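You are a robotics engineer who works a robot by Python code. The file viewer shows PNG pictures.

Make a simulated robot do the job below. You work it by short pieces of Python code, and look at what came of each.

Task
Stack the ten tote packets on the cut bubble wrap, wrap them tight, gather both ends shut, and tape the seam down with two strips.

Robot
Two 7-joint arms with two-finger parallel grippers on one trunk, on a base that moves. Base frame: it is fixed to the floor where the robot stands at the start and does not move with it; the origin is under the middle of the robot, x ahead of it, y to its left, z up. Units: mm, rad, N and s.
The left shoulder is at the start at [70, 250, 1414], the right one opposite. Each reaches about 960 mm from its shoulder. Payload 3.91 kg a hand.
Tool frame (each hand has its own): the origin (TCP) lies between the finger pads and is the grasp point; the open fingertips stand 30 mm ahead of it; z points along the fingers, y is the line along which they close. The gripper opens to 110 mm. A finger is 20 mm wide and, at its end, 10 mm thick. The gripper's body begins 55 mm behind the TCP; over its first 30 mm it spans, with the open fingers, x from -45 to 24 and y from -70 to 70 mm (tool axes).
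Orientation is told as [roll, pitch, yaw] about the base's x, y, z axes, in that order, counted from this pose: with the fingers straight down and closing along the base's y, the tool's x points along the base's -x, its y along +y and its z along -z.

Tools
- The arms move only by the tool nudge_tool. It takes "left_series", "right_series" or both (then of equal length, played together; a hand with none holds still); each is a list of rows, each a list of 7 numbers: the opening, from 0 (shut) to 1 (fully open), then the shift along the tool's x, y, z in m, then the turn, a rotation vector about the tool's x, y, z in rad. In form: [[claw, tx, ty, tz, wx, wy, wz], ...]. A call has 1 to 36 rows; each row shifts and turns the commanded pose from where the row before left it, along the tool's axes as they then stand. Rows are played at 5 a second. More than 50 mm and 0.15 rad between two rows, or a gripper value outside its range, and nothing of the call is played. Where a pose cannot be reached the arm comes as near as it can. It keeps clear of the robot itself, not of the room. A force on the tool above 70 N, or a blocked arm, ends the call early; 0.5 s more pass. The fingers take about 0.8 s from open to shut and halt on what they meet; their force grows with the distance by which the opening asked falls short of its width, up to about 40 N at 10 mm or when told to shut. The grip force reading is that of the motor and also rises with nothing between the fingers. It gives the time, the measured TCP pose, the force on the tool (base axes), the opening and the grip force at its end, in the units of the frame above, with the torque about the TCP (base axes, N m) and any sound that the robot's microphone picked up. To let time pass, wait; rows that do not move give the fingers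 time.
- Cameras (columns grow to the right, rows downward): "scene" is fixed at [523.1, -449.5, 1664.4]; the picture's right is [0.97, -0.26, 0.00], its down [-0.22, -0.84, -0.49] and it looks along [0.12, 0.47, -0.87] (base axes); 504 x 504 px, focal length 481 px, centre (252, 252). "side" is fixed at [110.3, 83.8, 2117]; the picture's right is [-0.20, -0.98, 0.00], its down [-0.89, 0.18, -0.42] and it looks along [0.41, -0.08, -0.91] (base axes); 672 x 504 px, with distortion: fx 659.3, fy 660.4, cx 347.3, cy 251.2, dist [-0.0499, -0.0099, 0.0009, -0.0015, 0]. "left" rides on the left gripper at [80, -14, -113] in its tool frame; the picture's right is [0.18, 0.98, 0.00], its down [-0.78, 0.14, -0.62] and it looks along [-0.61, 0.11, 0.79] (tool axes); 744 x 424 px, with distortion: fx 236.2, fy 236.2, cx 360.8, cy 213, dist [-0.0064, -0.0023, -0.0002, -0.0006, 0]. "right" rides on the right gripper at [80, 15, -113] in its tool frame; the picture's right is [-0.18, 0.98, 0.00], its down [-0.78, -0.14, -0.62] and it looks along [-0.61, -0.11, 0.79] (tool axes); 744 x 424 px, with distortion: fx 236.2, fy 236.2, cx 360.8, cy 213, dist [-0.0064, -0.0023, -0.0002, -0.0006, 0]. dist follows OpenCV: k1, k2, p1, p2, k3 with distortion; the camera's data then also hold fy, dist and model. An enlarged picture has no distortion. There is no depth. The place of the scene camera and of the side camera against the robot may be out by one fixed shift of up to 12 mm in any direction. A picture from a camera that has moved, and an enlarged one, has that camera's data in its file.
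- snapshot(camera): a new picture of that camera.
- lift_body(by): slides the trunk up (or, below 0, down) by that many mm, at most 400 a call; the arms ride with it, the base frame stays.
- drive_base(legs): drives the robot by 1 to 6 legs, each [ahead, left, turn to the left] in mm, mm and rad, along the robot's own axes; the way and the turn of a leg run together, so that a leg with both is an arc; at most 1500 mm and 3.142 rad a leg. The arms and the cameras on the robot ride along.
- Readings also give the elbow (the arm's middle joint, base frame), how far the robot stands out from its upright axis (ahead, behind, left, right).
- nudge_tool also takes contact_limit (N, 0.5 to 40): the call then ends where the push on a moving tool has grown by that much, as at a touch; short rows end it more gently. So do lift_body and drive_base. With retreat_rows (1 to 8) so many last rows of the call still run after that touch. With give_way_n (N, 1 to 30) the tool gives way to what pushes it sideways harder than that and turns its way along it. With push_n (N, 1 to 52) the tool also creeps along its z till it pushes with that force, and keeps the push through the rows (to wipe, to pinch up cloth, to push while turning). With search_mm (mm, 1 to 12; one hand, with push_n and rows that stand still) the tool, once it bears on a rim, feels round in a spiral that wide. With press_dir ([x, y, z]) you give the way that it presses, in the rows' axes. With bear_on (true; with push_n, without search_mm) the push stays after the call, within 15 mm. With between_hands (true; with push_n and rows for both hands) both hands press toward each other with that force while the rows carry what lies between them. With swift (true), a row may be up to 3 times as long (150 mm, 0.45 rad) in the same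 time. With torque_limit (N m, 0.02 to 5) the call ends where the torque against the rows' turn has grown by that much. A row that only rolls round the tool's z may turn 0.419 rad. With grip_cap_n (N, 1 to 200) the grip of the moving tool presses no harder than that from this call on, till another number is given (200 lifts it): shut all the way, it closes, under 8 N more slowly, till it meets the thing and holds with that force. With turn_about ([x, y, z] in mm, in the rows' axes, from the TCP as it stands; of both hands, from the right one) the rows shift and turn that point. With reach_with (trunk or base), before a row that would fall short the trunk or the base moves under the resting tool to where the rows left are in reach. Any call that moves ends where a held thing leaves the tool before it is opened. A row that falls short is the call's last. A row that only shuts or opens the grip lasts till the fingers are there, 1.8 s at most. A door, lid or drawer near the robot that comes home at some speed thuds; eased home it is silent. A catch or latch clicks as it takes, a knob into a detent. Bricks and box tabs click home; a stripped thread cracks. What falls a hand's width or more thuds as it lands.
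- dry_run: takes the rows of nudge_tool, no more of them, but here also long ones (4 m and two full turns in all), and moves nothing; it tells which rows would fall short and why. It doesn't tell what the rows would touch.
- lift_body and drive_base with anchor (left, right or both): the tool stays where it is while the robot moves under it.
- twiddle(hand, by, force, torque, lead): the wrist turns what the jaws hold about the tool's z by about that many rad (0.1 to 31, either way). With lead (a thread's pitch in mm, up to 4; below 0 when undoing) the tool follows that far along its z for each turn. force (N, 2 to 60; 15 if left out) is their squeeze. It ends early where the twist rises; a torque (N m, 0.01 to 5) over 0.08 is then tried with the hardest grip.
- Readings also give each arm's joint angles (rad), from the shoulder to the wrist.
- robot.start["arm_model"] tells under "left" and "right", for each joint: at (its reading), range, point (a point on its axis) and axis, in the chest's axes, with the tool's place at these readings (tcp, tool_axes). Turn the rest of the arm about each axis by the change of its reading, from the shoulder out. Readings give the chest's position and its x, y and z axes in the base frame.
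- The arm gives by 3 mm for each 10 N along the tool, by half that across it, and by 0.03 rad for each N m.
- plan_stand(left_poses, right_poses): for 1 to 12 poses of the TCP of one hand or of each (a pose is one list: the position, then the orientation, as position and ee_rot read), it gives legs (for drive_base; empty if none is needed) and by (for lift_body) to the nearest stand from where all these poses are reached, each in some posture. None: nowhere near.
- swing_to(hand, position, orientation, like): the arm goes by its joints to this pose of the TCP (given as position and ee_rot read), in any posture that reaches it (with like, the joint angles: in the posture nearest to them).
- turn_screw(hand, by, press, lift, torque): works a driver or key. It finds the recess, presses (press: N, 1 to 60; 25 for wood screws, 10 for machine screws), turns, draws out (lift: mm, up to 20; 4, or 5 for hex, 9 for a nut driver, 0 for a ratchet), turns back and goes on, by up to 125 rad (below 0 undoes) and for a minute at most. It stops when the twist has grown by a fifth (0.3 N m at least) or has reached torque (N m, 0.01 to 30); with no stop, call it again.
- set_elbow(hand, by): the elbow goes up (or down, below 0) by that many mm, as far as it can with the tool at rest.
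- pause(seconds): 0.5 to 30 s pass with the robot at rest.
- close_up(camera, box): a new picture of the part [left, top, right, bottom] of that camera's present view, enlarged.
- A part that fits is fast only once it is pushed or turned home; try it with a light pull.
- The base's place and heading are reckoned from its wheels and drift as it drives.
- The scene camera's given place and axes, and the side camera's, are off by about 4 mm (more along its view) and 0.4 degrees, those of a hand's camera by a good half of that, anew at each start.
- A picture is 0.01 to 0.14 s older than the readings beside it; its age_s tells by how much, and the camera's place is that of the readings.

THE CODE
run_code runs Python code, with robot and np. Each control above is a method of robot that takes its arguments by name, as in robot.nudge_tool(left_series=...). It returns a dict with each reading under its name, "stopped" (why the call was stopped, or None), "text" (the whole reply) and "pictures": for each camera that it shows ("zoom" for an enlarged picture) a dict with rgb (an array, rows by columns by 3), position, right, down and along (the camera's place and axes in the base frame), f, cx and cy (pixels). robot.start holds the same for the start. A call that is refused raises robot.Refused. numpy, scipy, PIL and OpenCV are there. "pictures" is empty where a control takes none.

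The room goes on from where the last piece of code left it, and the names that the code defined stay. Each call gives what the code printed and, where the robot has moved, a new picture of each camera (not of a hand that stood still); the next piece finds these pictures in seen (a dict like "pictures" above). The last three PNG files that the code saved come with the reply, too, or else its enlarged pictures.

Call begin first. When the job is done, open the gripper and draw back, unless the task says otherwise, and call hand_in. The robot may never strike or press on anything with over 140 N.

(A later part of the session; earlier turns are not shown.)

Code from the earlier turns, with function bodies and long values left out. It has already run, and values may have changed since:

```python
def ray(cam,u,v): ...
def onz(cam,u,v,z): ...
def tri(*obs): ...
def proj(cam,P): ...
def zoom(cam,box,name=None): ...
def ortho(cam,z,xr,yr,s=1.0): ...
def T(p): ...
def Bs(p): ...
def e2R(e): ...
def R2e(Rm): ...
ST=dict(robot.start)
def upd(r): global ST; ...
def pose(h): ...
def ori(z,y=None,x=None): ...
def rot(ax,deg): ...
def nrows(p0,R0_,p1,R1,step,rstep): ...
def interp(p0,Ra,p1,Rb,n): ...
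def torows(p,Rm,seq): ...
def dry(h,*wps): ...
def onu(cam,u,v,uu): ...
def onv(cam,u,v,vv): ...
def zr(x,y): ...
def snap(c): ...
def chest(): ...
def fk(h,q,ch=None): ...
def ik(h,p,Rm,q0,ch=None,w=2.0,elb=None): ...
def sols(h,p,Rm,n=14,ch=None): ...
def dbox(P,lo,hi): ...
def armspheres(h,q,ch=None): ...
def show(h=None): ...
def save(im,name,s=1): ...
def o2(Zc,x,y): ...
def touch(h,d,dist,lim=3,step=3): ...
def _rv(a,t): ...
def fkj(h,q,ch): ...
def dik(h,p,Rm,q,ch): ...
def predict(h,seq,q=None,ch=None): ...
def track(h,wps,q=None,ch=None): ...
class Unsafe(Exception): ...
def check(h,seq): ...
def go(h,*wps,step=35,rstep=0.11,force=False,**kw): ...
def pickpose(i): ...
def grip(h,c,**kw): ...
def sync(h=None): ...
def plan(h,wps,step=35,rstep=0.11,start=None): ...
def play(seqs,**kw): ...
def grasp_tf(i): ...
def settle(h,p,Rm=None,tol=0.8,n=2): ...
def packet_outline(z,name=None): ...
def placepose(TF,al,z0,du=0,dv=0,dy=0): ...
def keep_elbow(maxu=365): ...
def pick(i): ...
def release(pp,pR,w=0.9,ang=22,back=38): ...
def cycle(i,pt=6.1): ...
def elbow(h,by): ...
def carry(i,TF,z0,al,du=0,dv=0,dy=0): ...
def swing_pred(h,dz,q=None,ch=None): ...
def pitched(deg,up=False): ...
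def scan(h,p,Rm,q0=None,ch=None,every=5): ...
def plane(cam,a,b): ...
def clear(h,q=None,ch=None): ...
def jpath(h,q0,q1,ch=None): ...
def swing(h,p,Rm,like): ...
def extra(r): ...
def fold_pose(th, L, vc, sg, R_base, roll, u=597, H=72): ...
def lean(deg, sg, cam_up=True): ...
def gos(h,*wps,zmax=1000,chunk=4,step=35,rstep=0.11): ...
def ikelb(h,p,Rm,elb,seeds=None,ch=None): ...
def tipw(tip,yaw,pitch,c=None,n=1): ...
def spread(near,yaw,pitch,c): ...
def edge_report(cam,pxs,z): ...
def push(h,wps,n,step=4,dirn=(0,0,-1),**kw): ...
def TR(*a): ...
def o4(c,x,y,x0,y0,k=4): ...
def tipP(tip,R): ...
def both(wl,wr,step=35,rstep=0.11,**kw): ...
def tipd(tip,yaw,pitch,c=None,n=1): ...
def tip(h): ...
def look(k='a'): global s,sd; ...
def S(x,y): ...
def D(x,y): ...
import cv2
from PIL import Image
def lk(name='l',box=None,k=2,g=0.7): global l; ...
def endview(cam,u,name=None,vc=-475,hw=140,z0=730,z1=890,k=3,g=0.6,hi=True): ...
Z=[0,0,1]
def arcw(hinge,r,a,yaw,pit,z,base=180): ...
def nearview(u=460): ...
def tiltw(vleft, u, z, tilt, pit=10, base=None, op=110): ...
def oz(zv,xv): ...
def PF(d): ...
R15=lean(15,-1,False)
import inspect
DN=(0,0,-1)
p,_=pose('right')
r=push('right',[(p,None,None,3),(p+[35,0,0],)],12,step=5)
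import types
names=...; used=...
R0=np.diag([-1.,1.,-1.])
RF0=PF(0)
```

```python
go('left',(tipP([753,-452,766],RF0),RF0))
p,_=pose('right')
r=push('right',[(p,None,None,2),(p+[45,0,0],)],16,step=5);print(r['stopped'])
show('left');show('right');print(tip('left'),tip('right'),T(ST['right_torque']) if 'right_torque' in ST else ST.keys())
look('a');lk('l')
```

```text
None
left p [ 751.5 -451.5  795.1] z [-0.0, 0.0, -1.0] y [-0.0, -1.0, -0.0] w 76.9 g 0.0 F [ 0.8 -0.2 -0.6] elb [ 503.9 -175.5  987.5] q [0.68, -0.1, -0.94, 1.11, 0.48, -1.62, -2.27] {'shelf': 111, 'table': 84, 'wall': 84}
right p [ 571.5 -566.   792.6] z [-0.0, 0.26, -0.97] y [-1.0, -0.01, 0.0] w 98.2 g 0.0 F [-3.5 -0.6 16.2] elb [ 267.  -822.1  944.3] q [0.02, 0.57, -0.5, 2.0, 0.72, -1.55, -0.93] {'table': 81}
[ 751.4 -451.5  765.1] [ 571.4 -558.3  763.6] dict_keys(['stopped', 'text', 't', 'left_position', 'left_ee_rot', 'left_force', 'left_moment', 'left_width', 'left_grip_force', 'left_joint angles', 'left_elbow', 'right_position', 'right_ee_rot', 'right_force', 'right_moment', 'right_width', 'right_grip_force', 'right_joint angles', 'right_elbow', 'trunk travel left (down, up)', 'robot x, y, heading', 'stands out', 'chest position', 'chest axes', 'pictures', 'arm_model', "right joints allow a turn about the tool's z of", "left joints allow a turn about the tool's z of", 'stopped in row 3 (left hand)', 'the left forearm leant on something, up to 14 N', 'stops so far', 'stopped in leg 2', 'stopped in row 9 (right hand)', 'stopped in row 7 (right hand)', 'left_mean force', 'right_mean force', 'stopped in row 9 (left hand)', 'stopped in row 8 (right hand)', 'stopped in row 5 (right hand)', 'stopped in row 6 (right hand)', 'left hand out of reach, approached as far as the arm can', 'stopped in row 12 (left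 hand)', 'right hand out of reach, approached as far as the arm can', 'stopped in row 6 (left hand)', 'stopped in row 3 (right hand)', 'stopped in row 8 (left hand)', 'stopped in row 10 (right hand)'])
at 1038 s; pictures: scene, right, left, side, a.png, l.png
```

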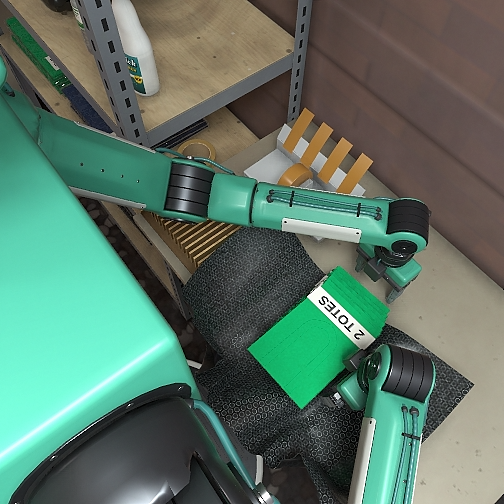

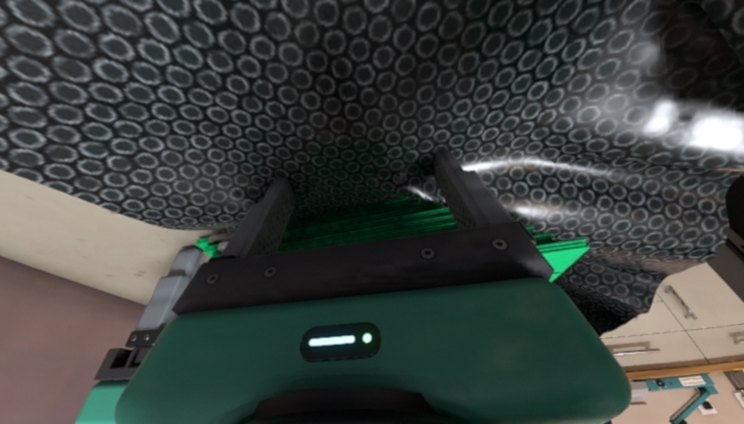

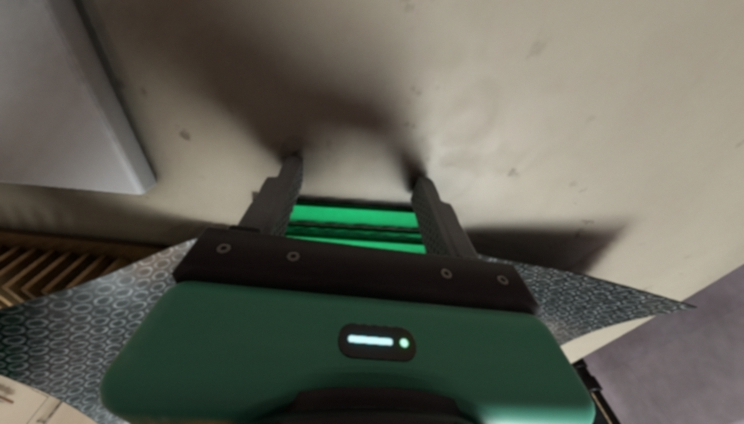

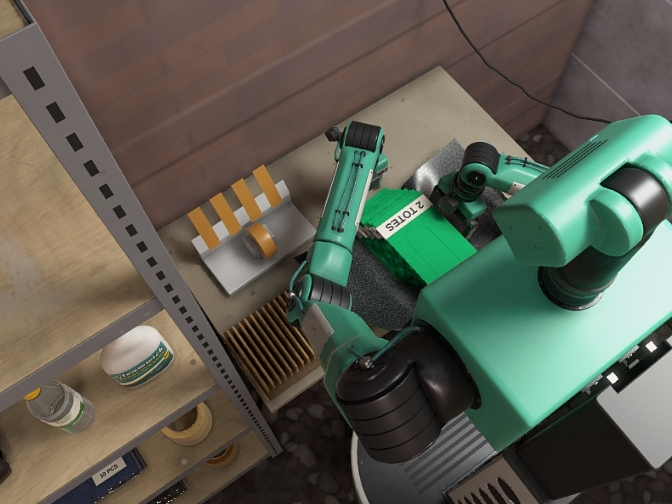

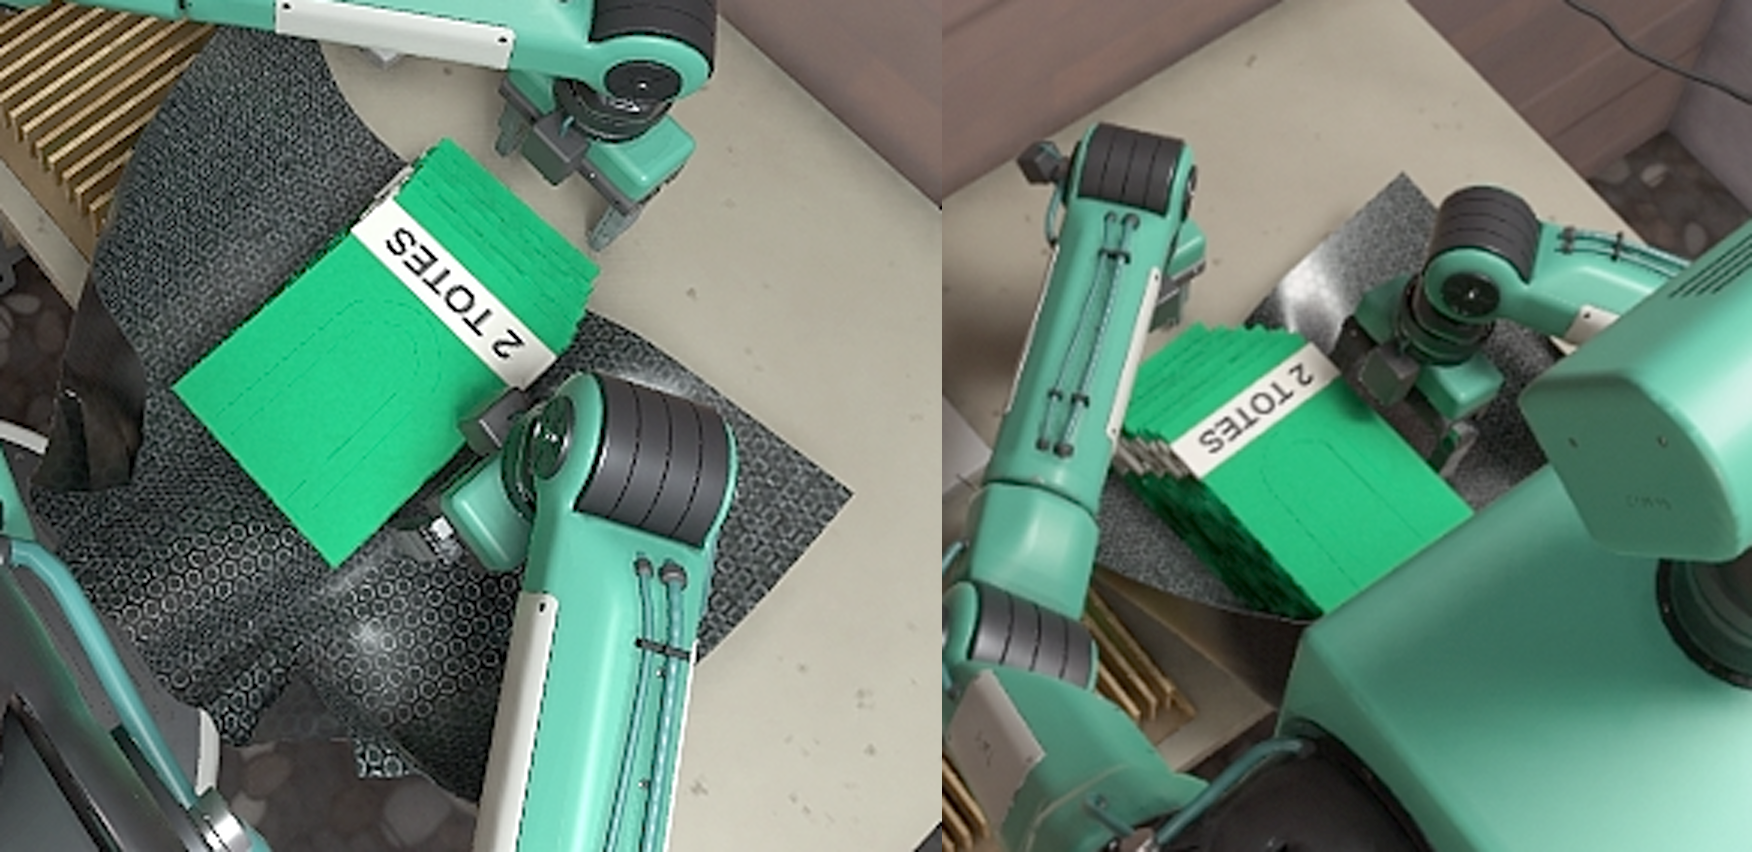

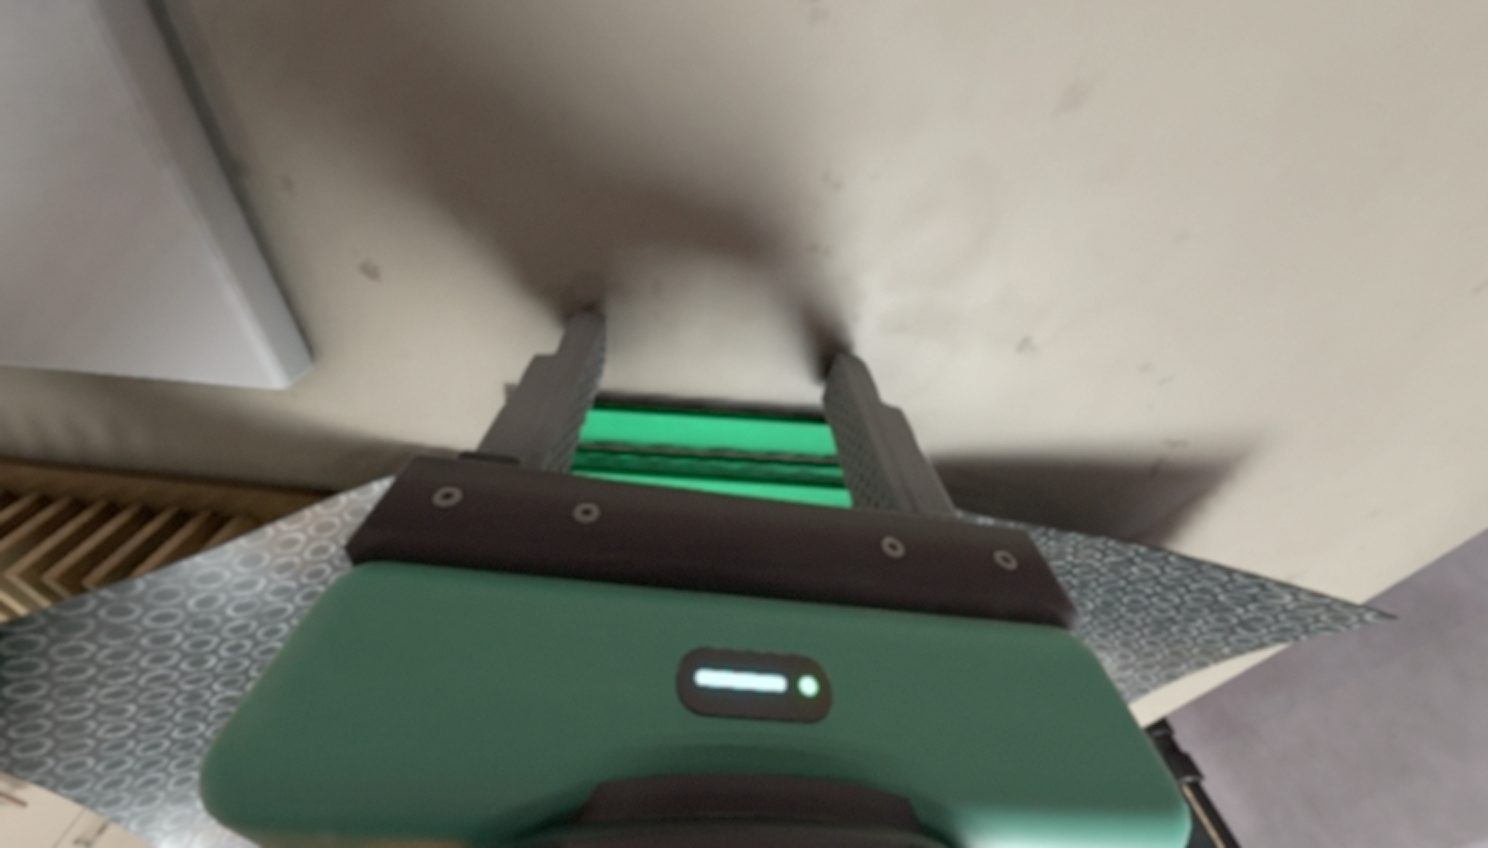

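```python
print(T(ST['right_force']),np.round(T(ST['right_moment']),3).tolist(), np.round(pose('right')[1],4).tolist())
rr=snap('right'); im=cv2.resize(rr['rgb'],None,fx=2,fy=2,interpolation=cv2.INTER_CUBIC); Image.fromarray((255*(im/255.)**0.6).astype(np.uint8)).save('r.png')
print(T(onz(*S(446,138),770)),T(onz(*S(599,268),770)),'top',T(onz(*S(172,387),833)),T(onz(*S(333,568),833)),T(onz(*S(557,356),833)),'rim',T(onz(*S(586,311),763)),T(onz(*S(405,163),763)),TR(S(854,491),D(1403,172)))
```

```text
[-3.5 -0.6 16.2] [-0.026, -0.032, 0.05] [[0.0056, -1.0, -0.0035], [-0.9664, -0.0063, 0.2571], [-0.2571, 0.0019, -0.9664]]
[ 726.7 -376.3  770. ] [ 737.8 -510.8  770. ] top [ 453.8 -411.6  833. ] [ 458.5 -549.3  833. ] [ 645.1 -542.   833. ] rim [ 712.1 -525.5  763. ] [ 694.2 -370.5  763. ] (array([ 728.8, -707.2,  808.2]), array([2.4, 2.4]))
at 1042 s; pictures: r.png
```

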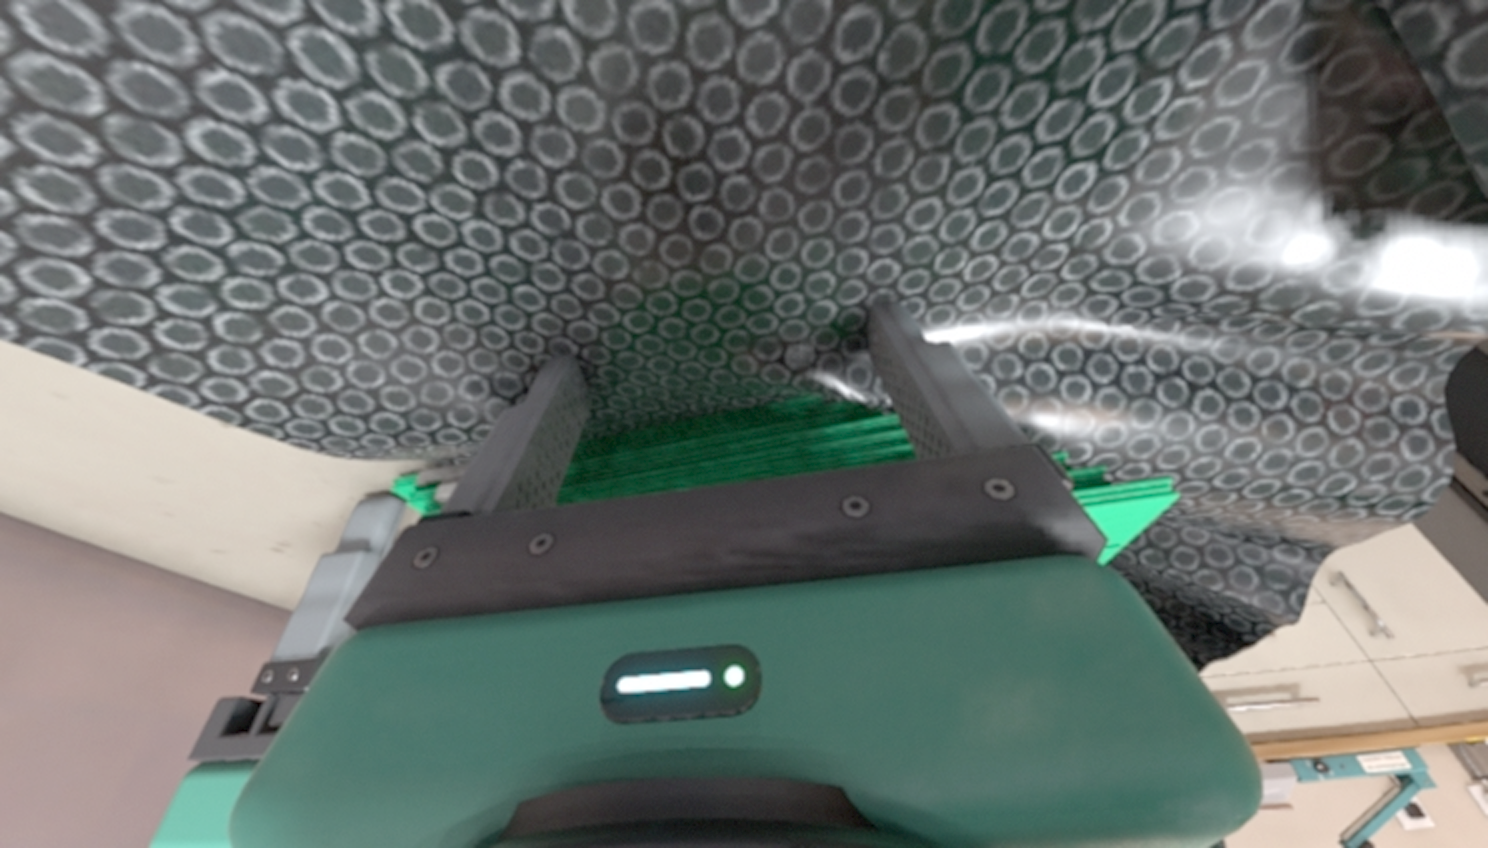

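```python
go('right',(tipP([571,-566,790],R15),R15),(tipP([655,-566,790],R15),R15,0.7),(tipP([655,-563,772],R15),R15))
r=touch('right',DN,15,lim=6,step=4);print(tip('right'))
p,_=pose('right')
r=push('right',[(p,None,None,2),(p+[50,0,0],)],16,step=5);print(r['stopped'])
show('left');show('right');print(tip('left'),tip('right'))
look('a');lk('l')
```

```text
OFF by [ 1.5 -1.1 -6. ]
MSG ["stopped in row 3 (right hand): the force on the tool changed by as much as was asked; the commanded pose now lies on the row's line, as far along as the tool got"]
[ 656.6 -564.4  766. ]
None
left p [ 751.5 -451.6  795.4] z [-0.0, 0.0, -1.0] y [-0.0, -1.0, -0.0] w 76.9 g 0.0 F [ 2.4  0.3 -0.7] elb [ 504.5 -174.9  985.9] q [0.68, -0.1, -0.94, 1.12, 0.48, -1.62, -2.27] {'shelf': 112, 'table': 86, 'wall': 85}
right p [ 704.3 -571.4  793.9] z [-0.0, 0.26, -0.97] y [-1.0, 0.0, 0.0] w 76.8 g 0.1 F [-4.7  0.7 14.5] elb [ 376.9 -787.1  951. ] q [0.32, 0.46, -0.52, 1.65, 0.78, -1.57, -1.05] {'cable': 114, 'table': 82}
[ 751.5 -451.5  765.4] [ 704.3 -563.6  764.9]
at 1051 s; pictures: scene, right, side, a.png, l.png
```

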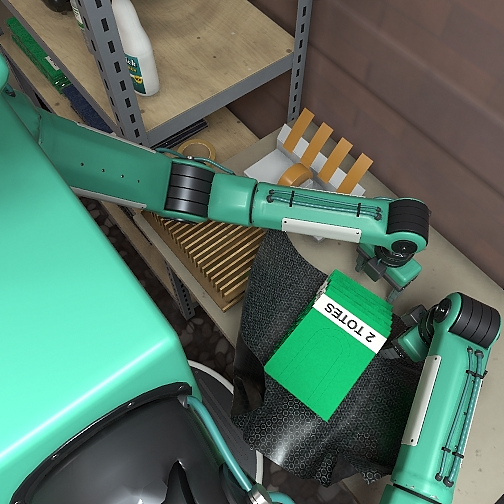

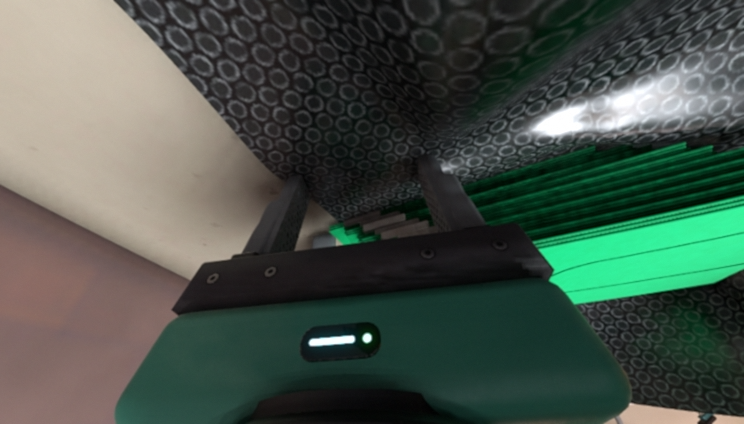

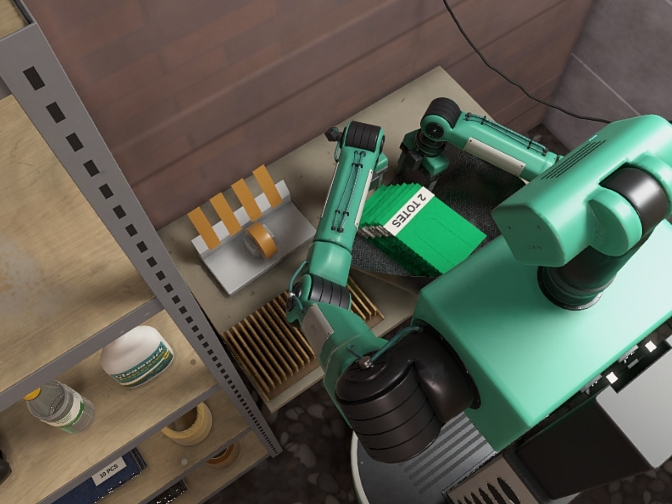

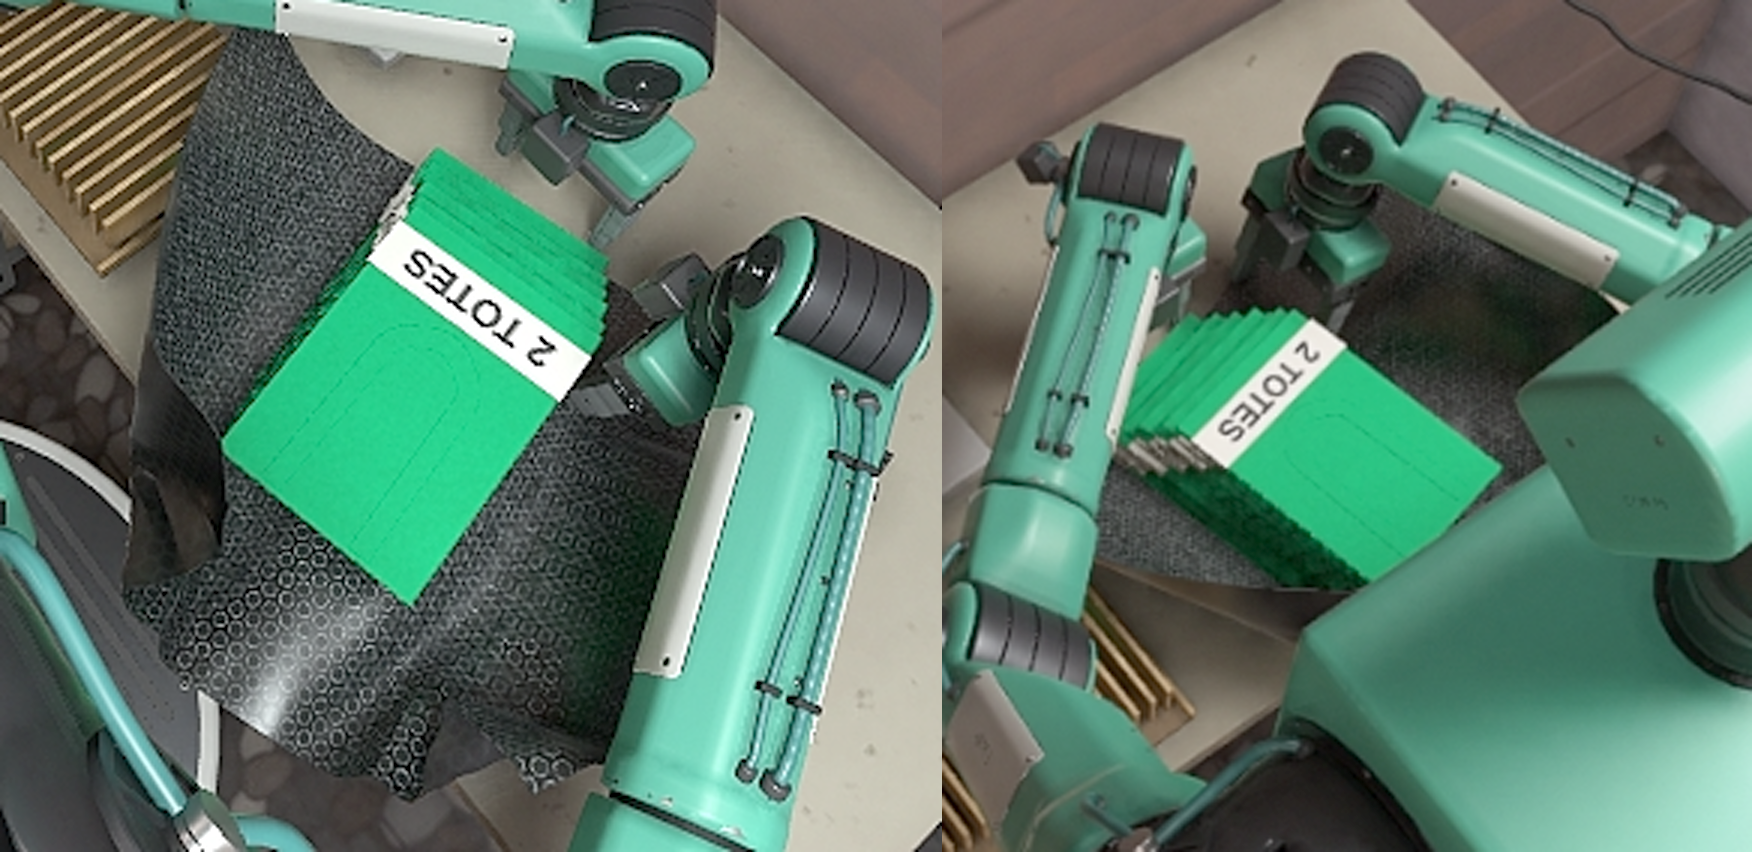

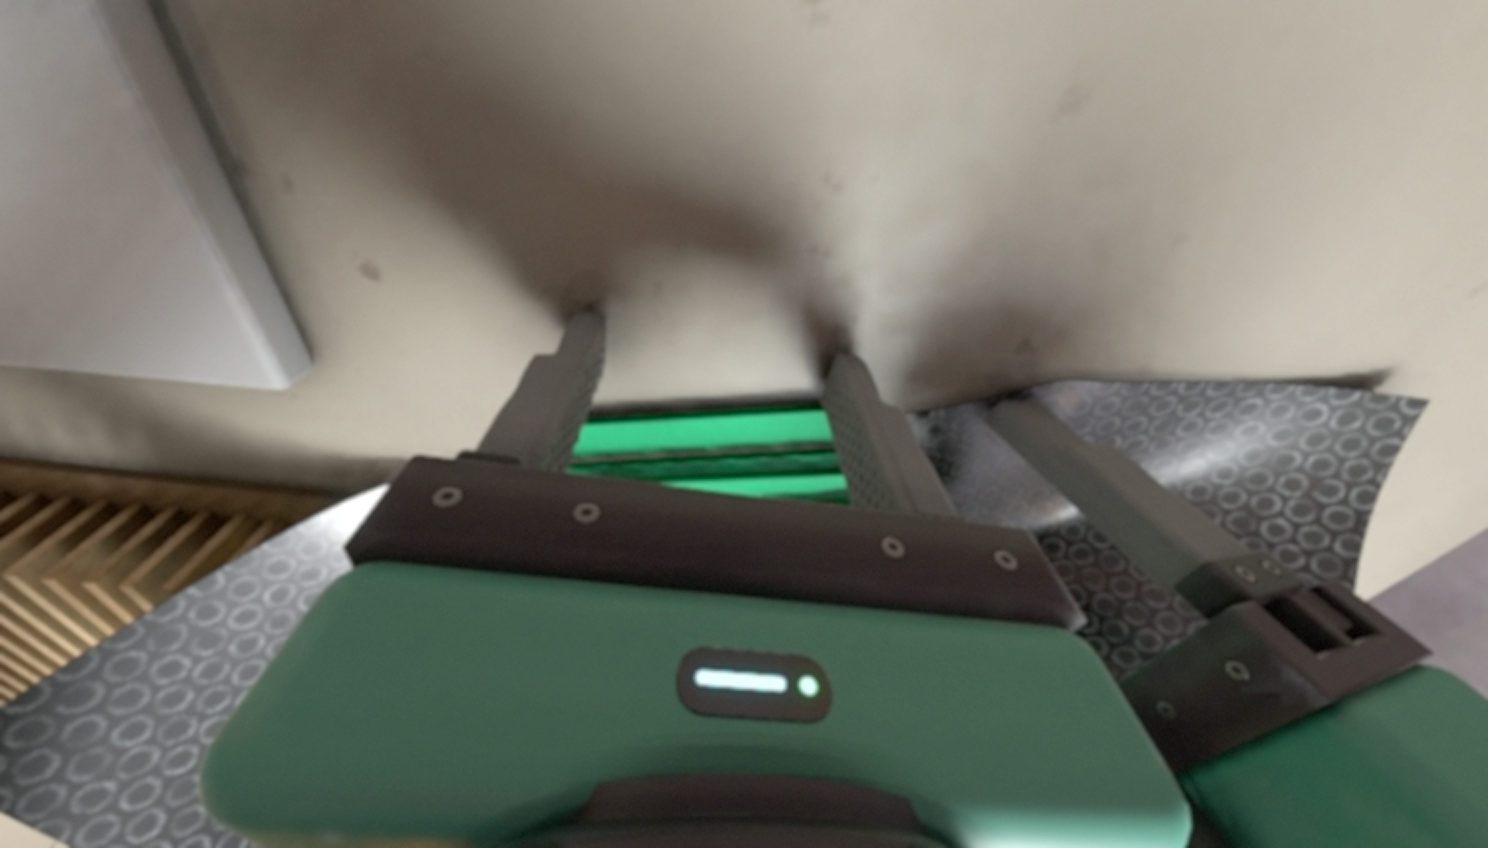

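```python
print(T(onz(*S(436,146),770)),T(onz(*S(609,260),770)),'top',T(onz(*S(222,442),833)),T(onz(*S(413,606),833)),T(onz(*S(592,355),833)),T(onz(*S(396,216),833)))
p,Rm=pose('right')
r=push('right',[(p,None,None,2),(p+[-38,10,0],rot(Z,-13)@Rm)],14,step=5);print(r['stopped'])
show('left');show('right');print(tip('left'),tip('right'))
look('a')
```

```text
[ 716.9 -376.4  770. ] [ 747.2 -511.   770. ] top [ 455.8 -455.6  833. ] [ 479.2 -592.2  833. ] [ 661.8 -554.8  833. ] [ 633.  -413.9  833. ]
None
left p [ 751.5 -451.7  795.2] z [-0.0, 0.0, -1.0] y [-0.0, -1.0, -0.0] w 76.9 g 0.0 F [-0.8  0.  -0.3] elb [ 504.5 -174.9  985.9] q [0.68, -0.1, -0.94, 1.12, 0.48, -1.62, -2.27] {'shelf': 112, 'table': 84, 'wall': 86}
right p [ 669.2 -562.5  793.9] z [0.06, 0.25, -0.97] y [-0.97, 0.23, -0.0] w 76.8 g 0.1 F [ 2.  -1.1 13.8] elb [ 332.6 -785.7  934.1] q [0.2, 0.46, -0.48, 1.79, 0.69, -1.56, -0.8] {'table': 81}
[ 751.4 -451.7  765.2] [ 671.  -555.   764.9]
at 1055 s; pictures: scene, right, side, a.png
```

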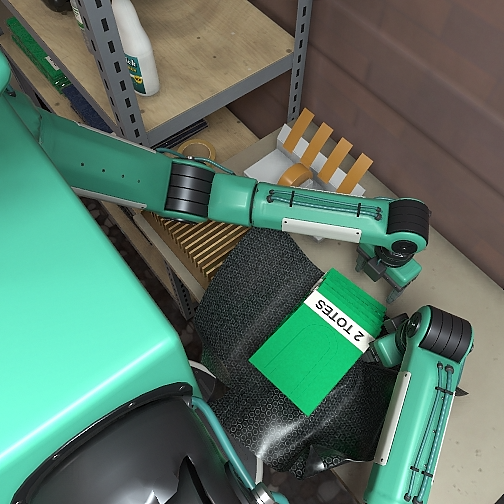

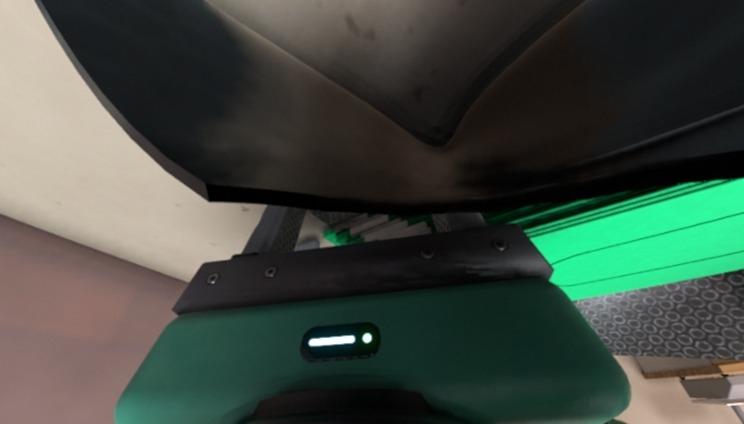

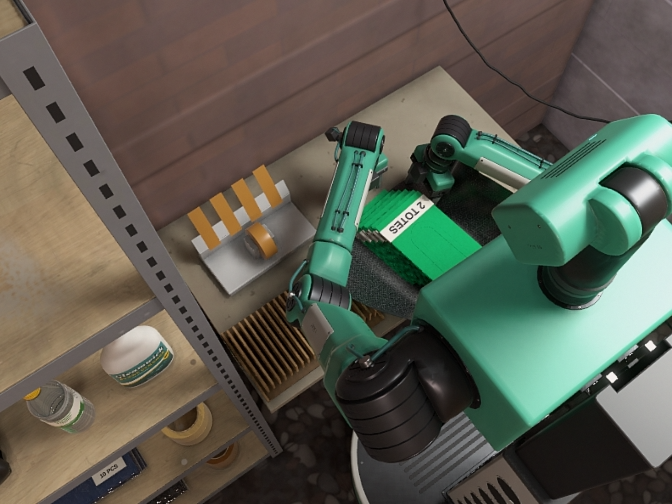

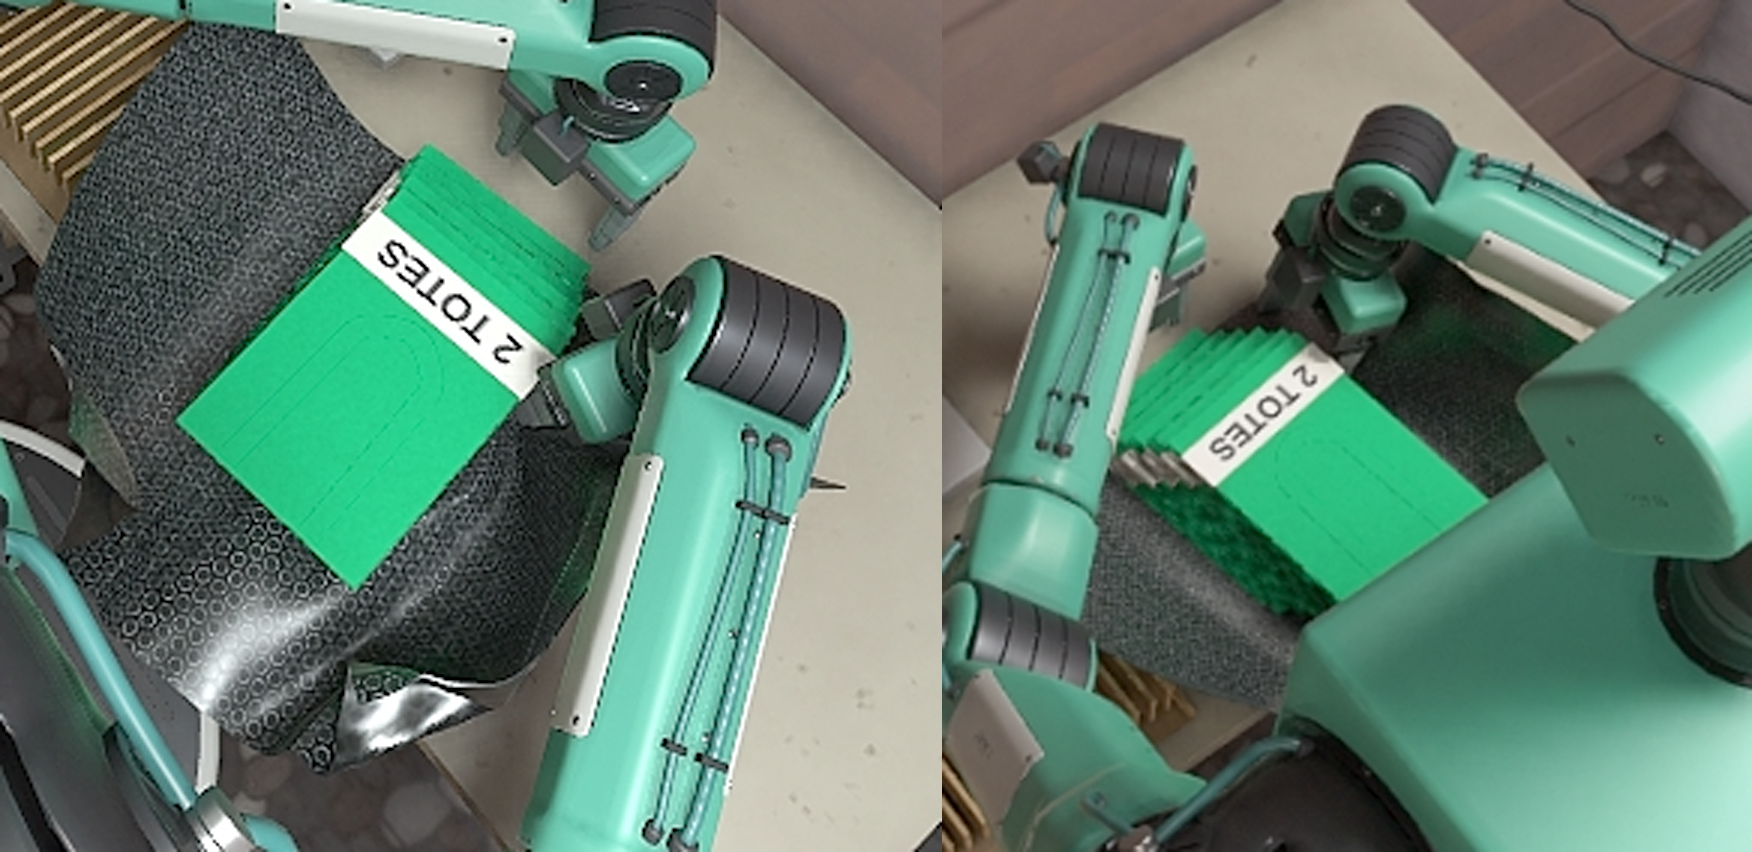

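```python
gos('right',(tipP([671,-570,800],R15),R15),(tipP([640,-590,900],R15),R15),zmax=980)
look('a')
print(T(onz(*S(428,145),770)),T(onz(*S(589,263),770)),'top',T(onz(*S(177,420),833)),T(onz(*S(357,589),833)))
P0=pitched(0)
wr=[(tipP([500,-570,910],rot(Z,-45)@P0),rot(Z,-45)@P0),(tipP([425,-500,880],P0),P0),(tipP([425,-500,775],P0),P0),(tipP([535,-455,770],P0),P0)]
track('right',wr)
```

```text
OFF by [-1.9  2.7 -5.1]
[ 713.1 -372.4  770. ] [ 735.2 -504.1  770. ] top [ 443.6 -429.   833. ] [ 461.3 -566.1  833. ]
   [ 500. -570.  940.] err 0.0 [0.29, 0.74, -0.76, 2.44, 0.81, -1.97, 1.93] elb [ 344.8 -879.2  997.3] wr [ 500.1 -570.1 1130. ] {'lamp': 83, 'cable': 34}
   [ 425. -500.  910.] err 2.0 [0.31, 0.62, -1.11, 2.48, 0.6, -1.98, 1.39] elb [ 354.4 -838.1  968.4] wr [ 426.7 -499.  1098.8] {'lamp': 86, 'cable': 36}
   [ 425. -500.  805.] err 0.0 [0.22, 0.67, -1.21, 2.27, 0.43, -1.69, 1.31] elb [ 320.4 -854.6  970.1] wr [ 425.1 -500.   995. ] {'lamp': 103, 'cable': 71, 'table': 96}
   [ 535. -455.  800.] err 0.0 [0.4, 0.49, -1.13, 2.01, 0.57, -1.71, 1.2] elb [ 389.9 -794.2  955.9] wr [ 535.1 -455.   990. ] {'cable': 81, 'table': 88}
at 1060 s; pictures: scene, right, side, a.png
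```

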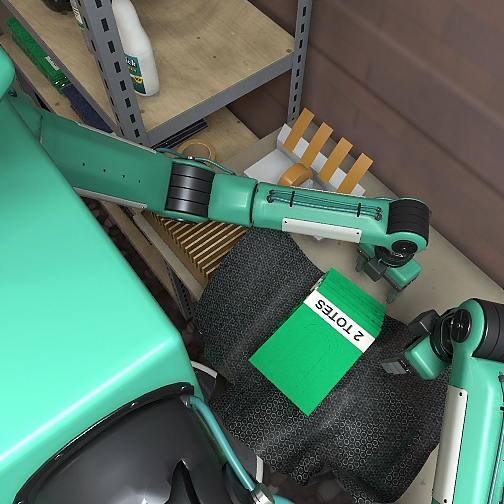

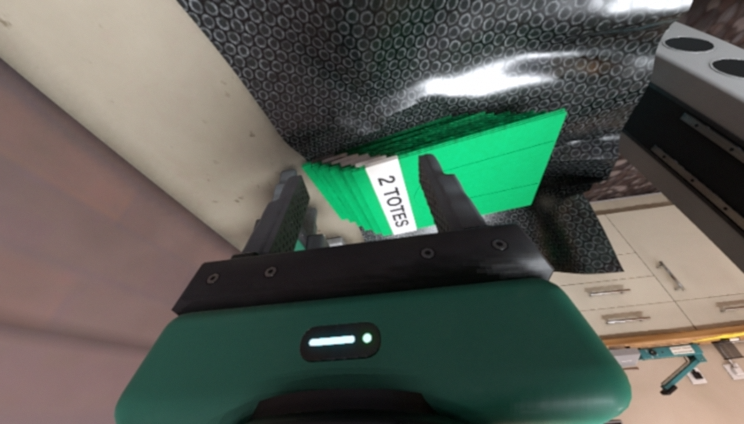

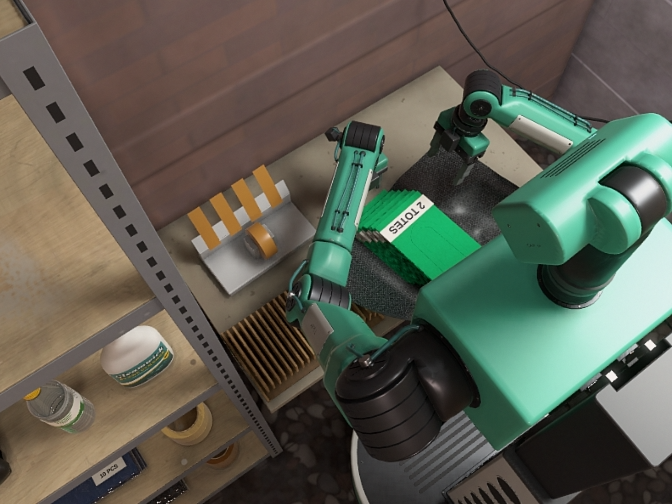

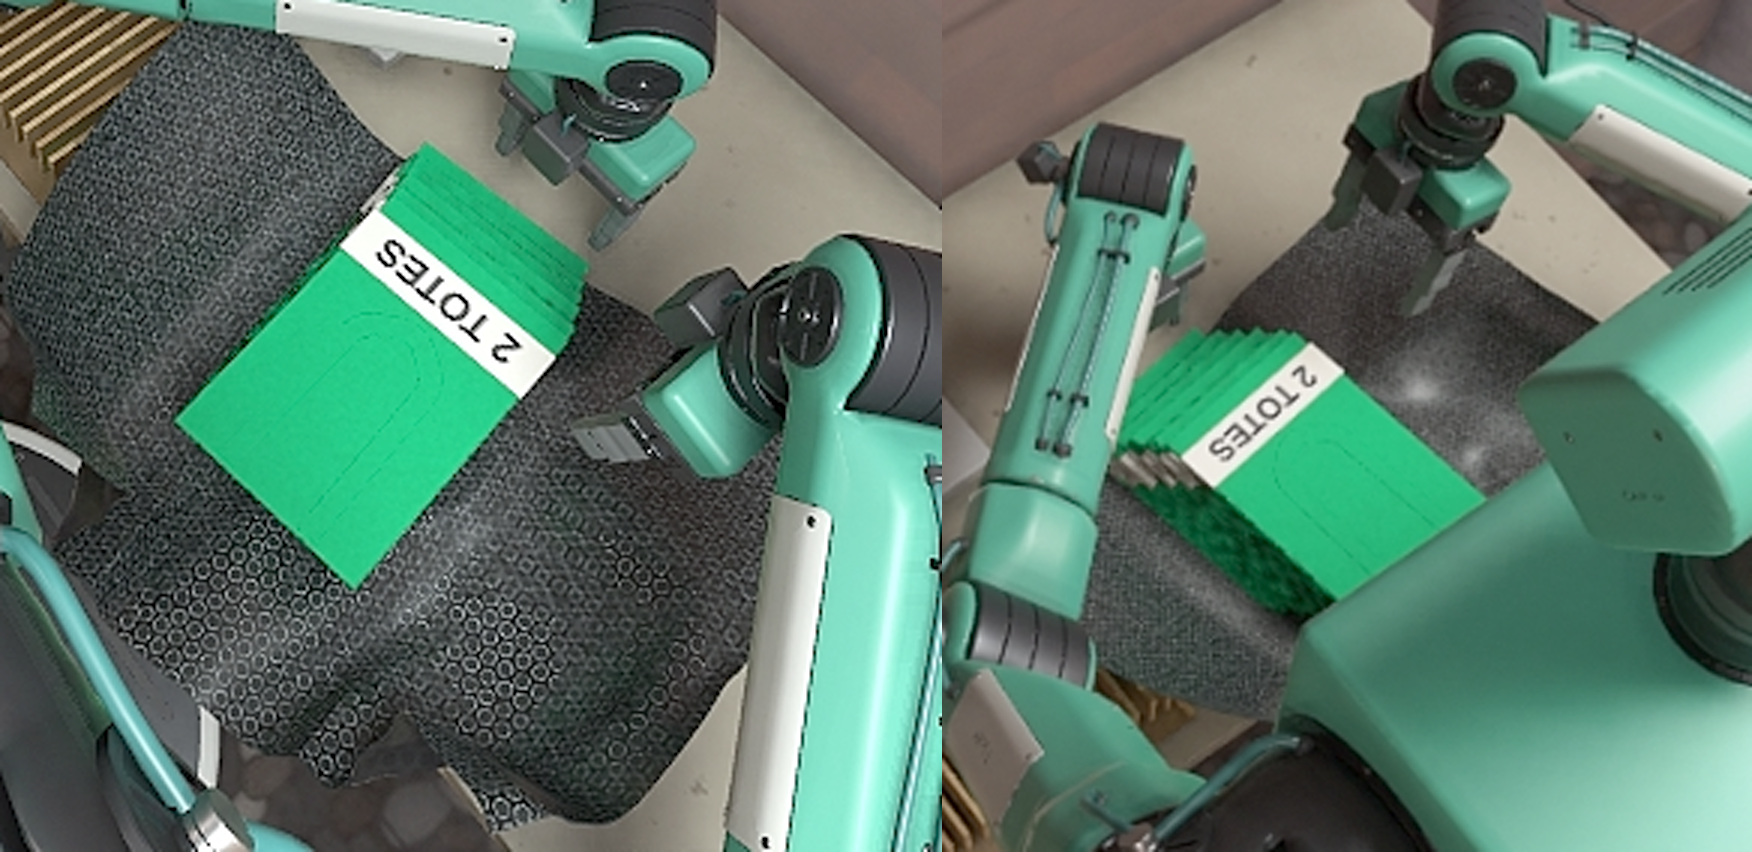

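```python
def AB(a,b,z,yaw): return rot(Z,yaw)@np.array([a,b,z],float)
Y9=rot(Z,9)
go('left',(tipP(AB(660,-548,766,9),Y9@RF0),Y9@RF0,0.8))
gos('right',(tipP([500,-570,900],rot(Z,45)@P0),rot(Z,45)@P0,0.75),(tipP(AB(345,-553,870,9),Y9@P0),Y9@P0),(tipP(AB(345,-553,790,9),Y9@P0),Y9@P0),zmax=975)
show(); look('a')
def rk(name='r',box=None,k=2,g=0.65):
    global rr
    rr=snap('right'); im=rr['rgb'] if box is None else rr['rgb'][box[1]:box[3],box[0]:box[2]]
    im=cv2.resize(im,None,fx=k,fy=k,interpolation=cv2.INTER_CUBIC); Image.fromarray((255*(im/255.)**g).astype(np.uint8)).save(name+'.png')
rk()
```

```text
left p [ 736.4 -439.4  794.8] z [-0.01, 0.01, -1.0] y [0.15, -0.99, -0.01] w 88.0 g 0.1 F [0.5 0.1 0.1] elb [ 490.2 -160.7  970.8] q [0.63, -0.06, -0.91, 1.21, 0.45, -1.66, -2.12] {'shelf': 103, 'table': 86, 'wall': 103}
right p [ 427.2 -492.6  820.6] z [-0.0, 0.0, -1.0] y [-0.16, 0.99, 0.0] w 82.4 g 0.0 F [-0.   0.4  0. ] elb [ 346.1 -853.9  980.5] q [0.3, 0.67, -1.28, 2.3, 0.48, -1.71, 1.22] {'lamp': 108, 'cable': 62, 'table': 110}
at 1068 s; pictures: scene, right, left, side, a.png, r.png
```

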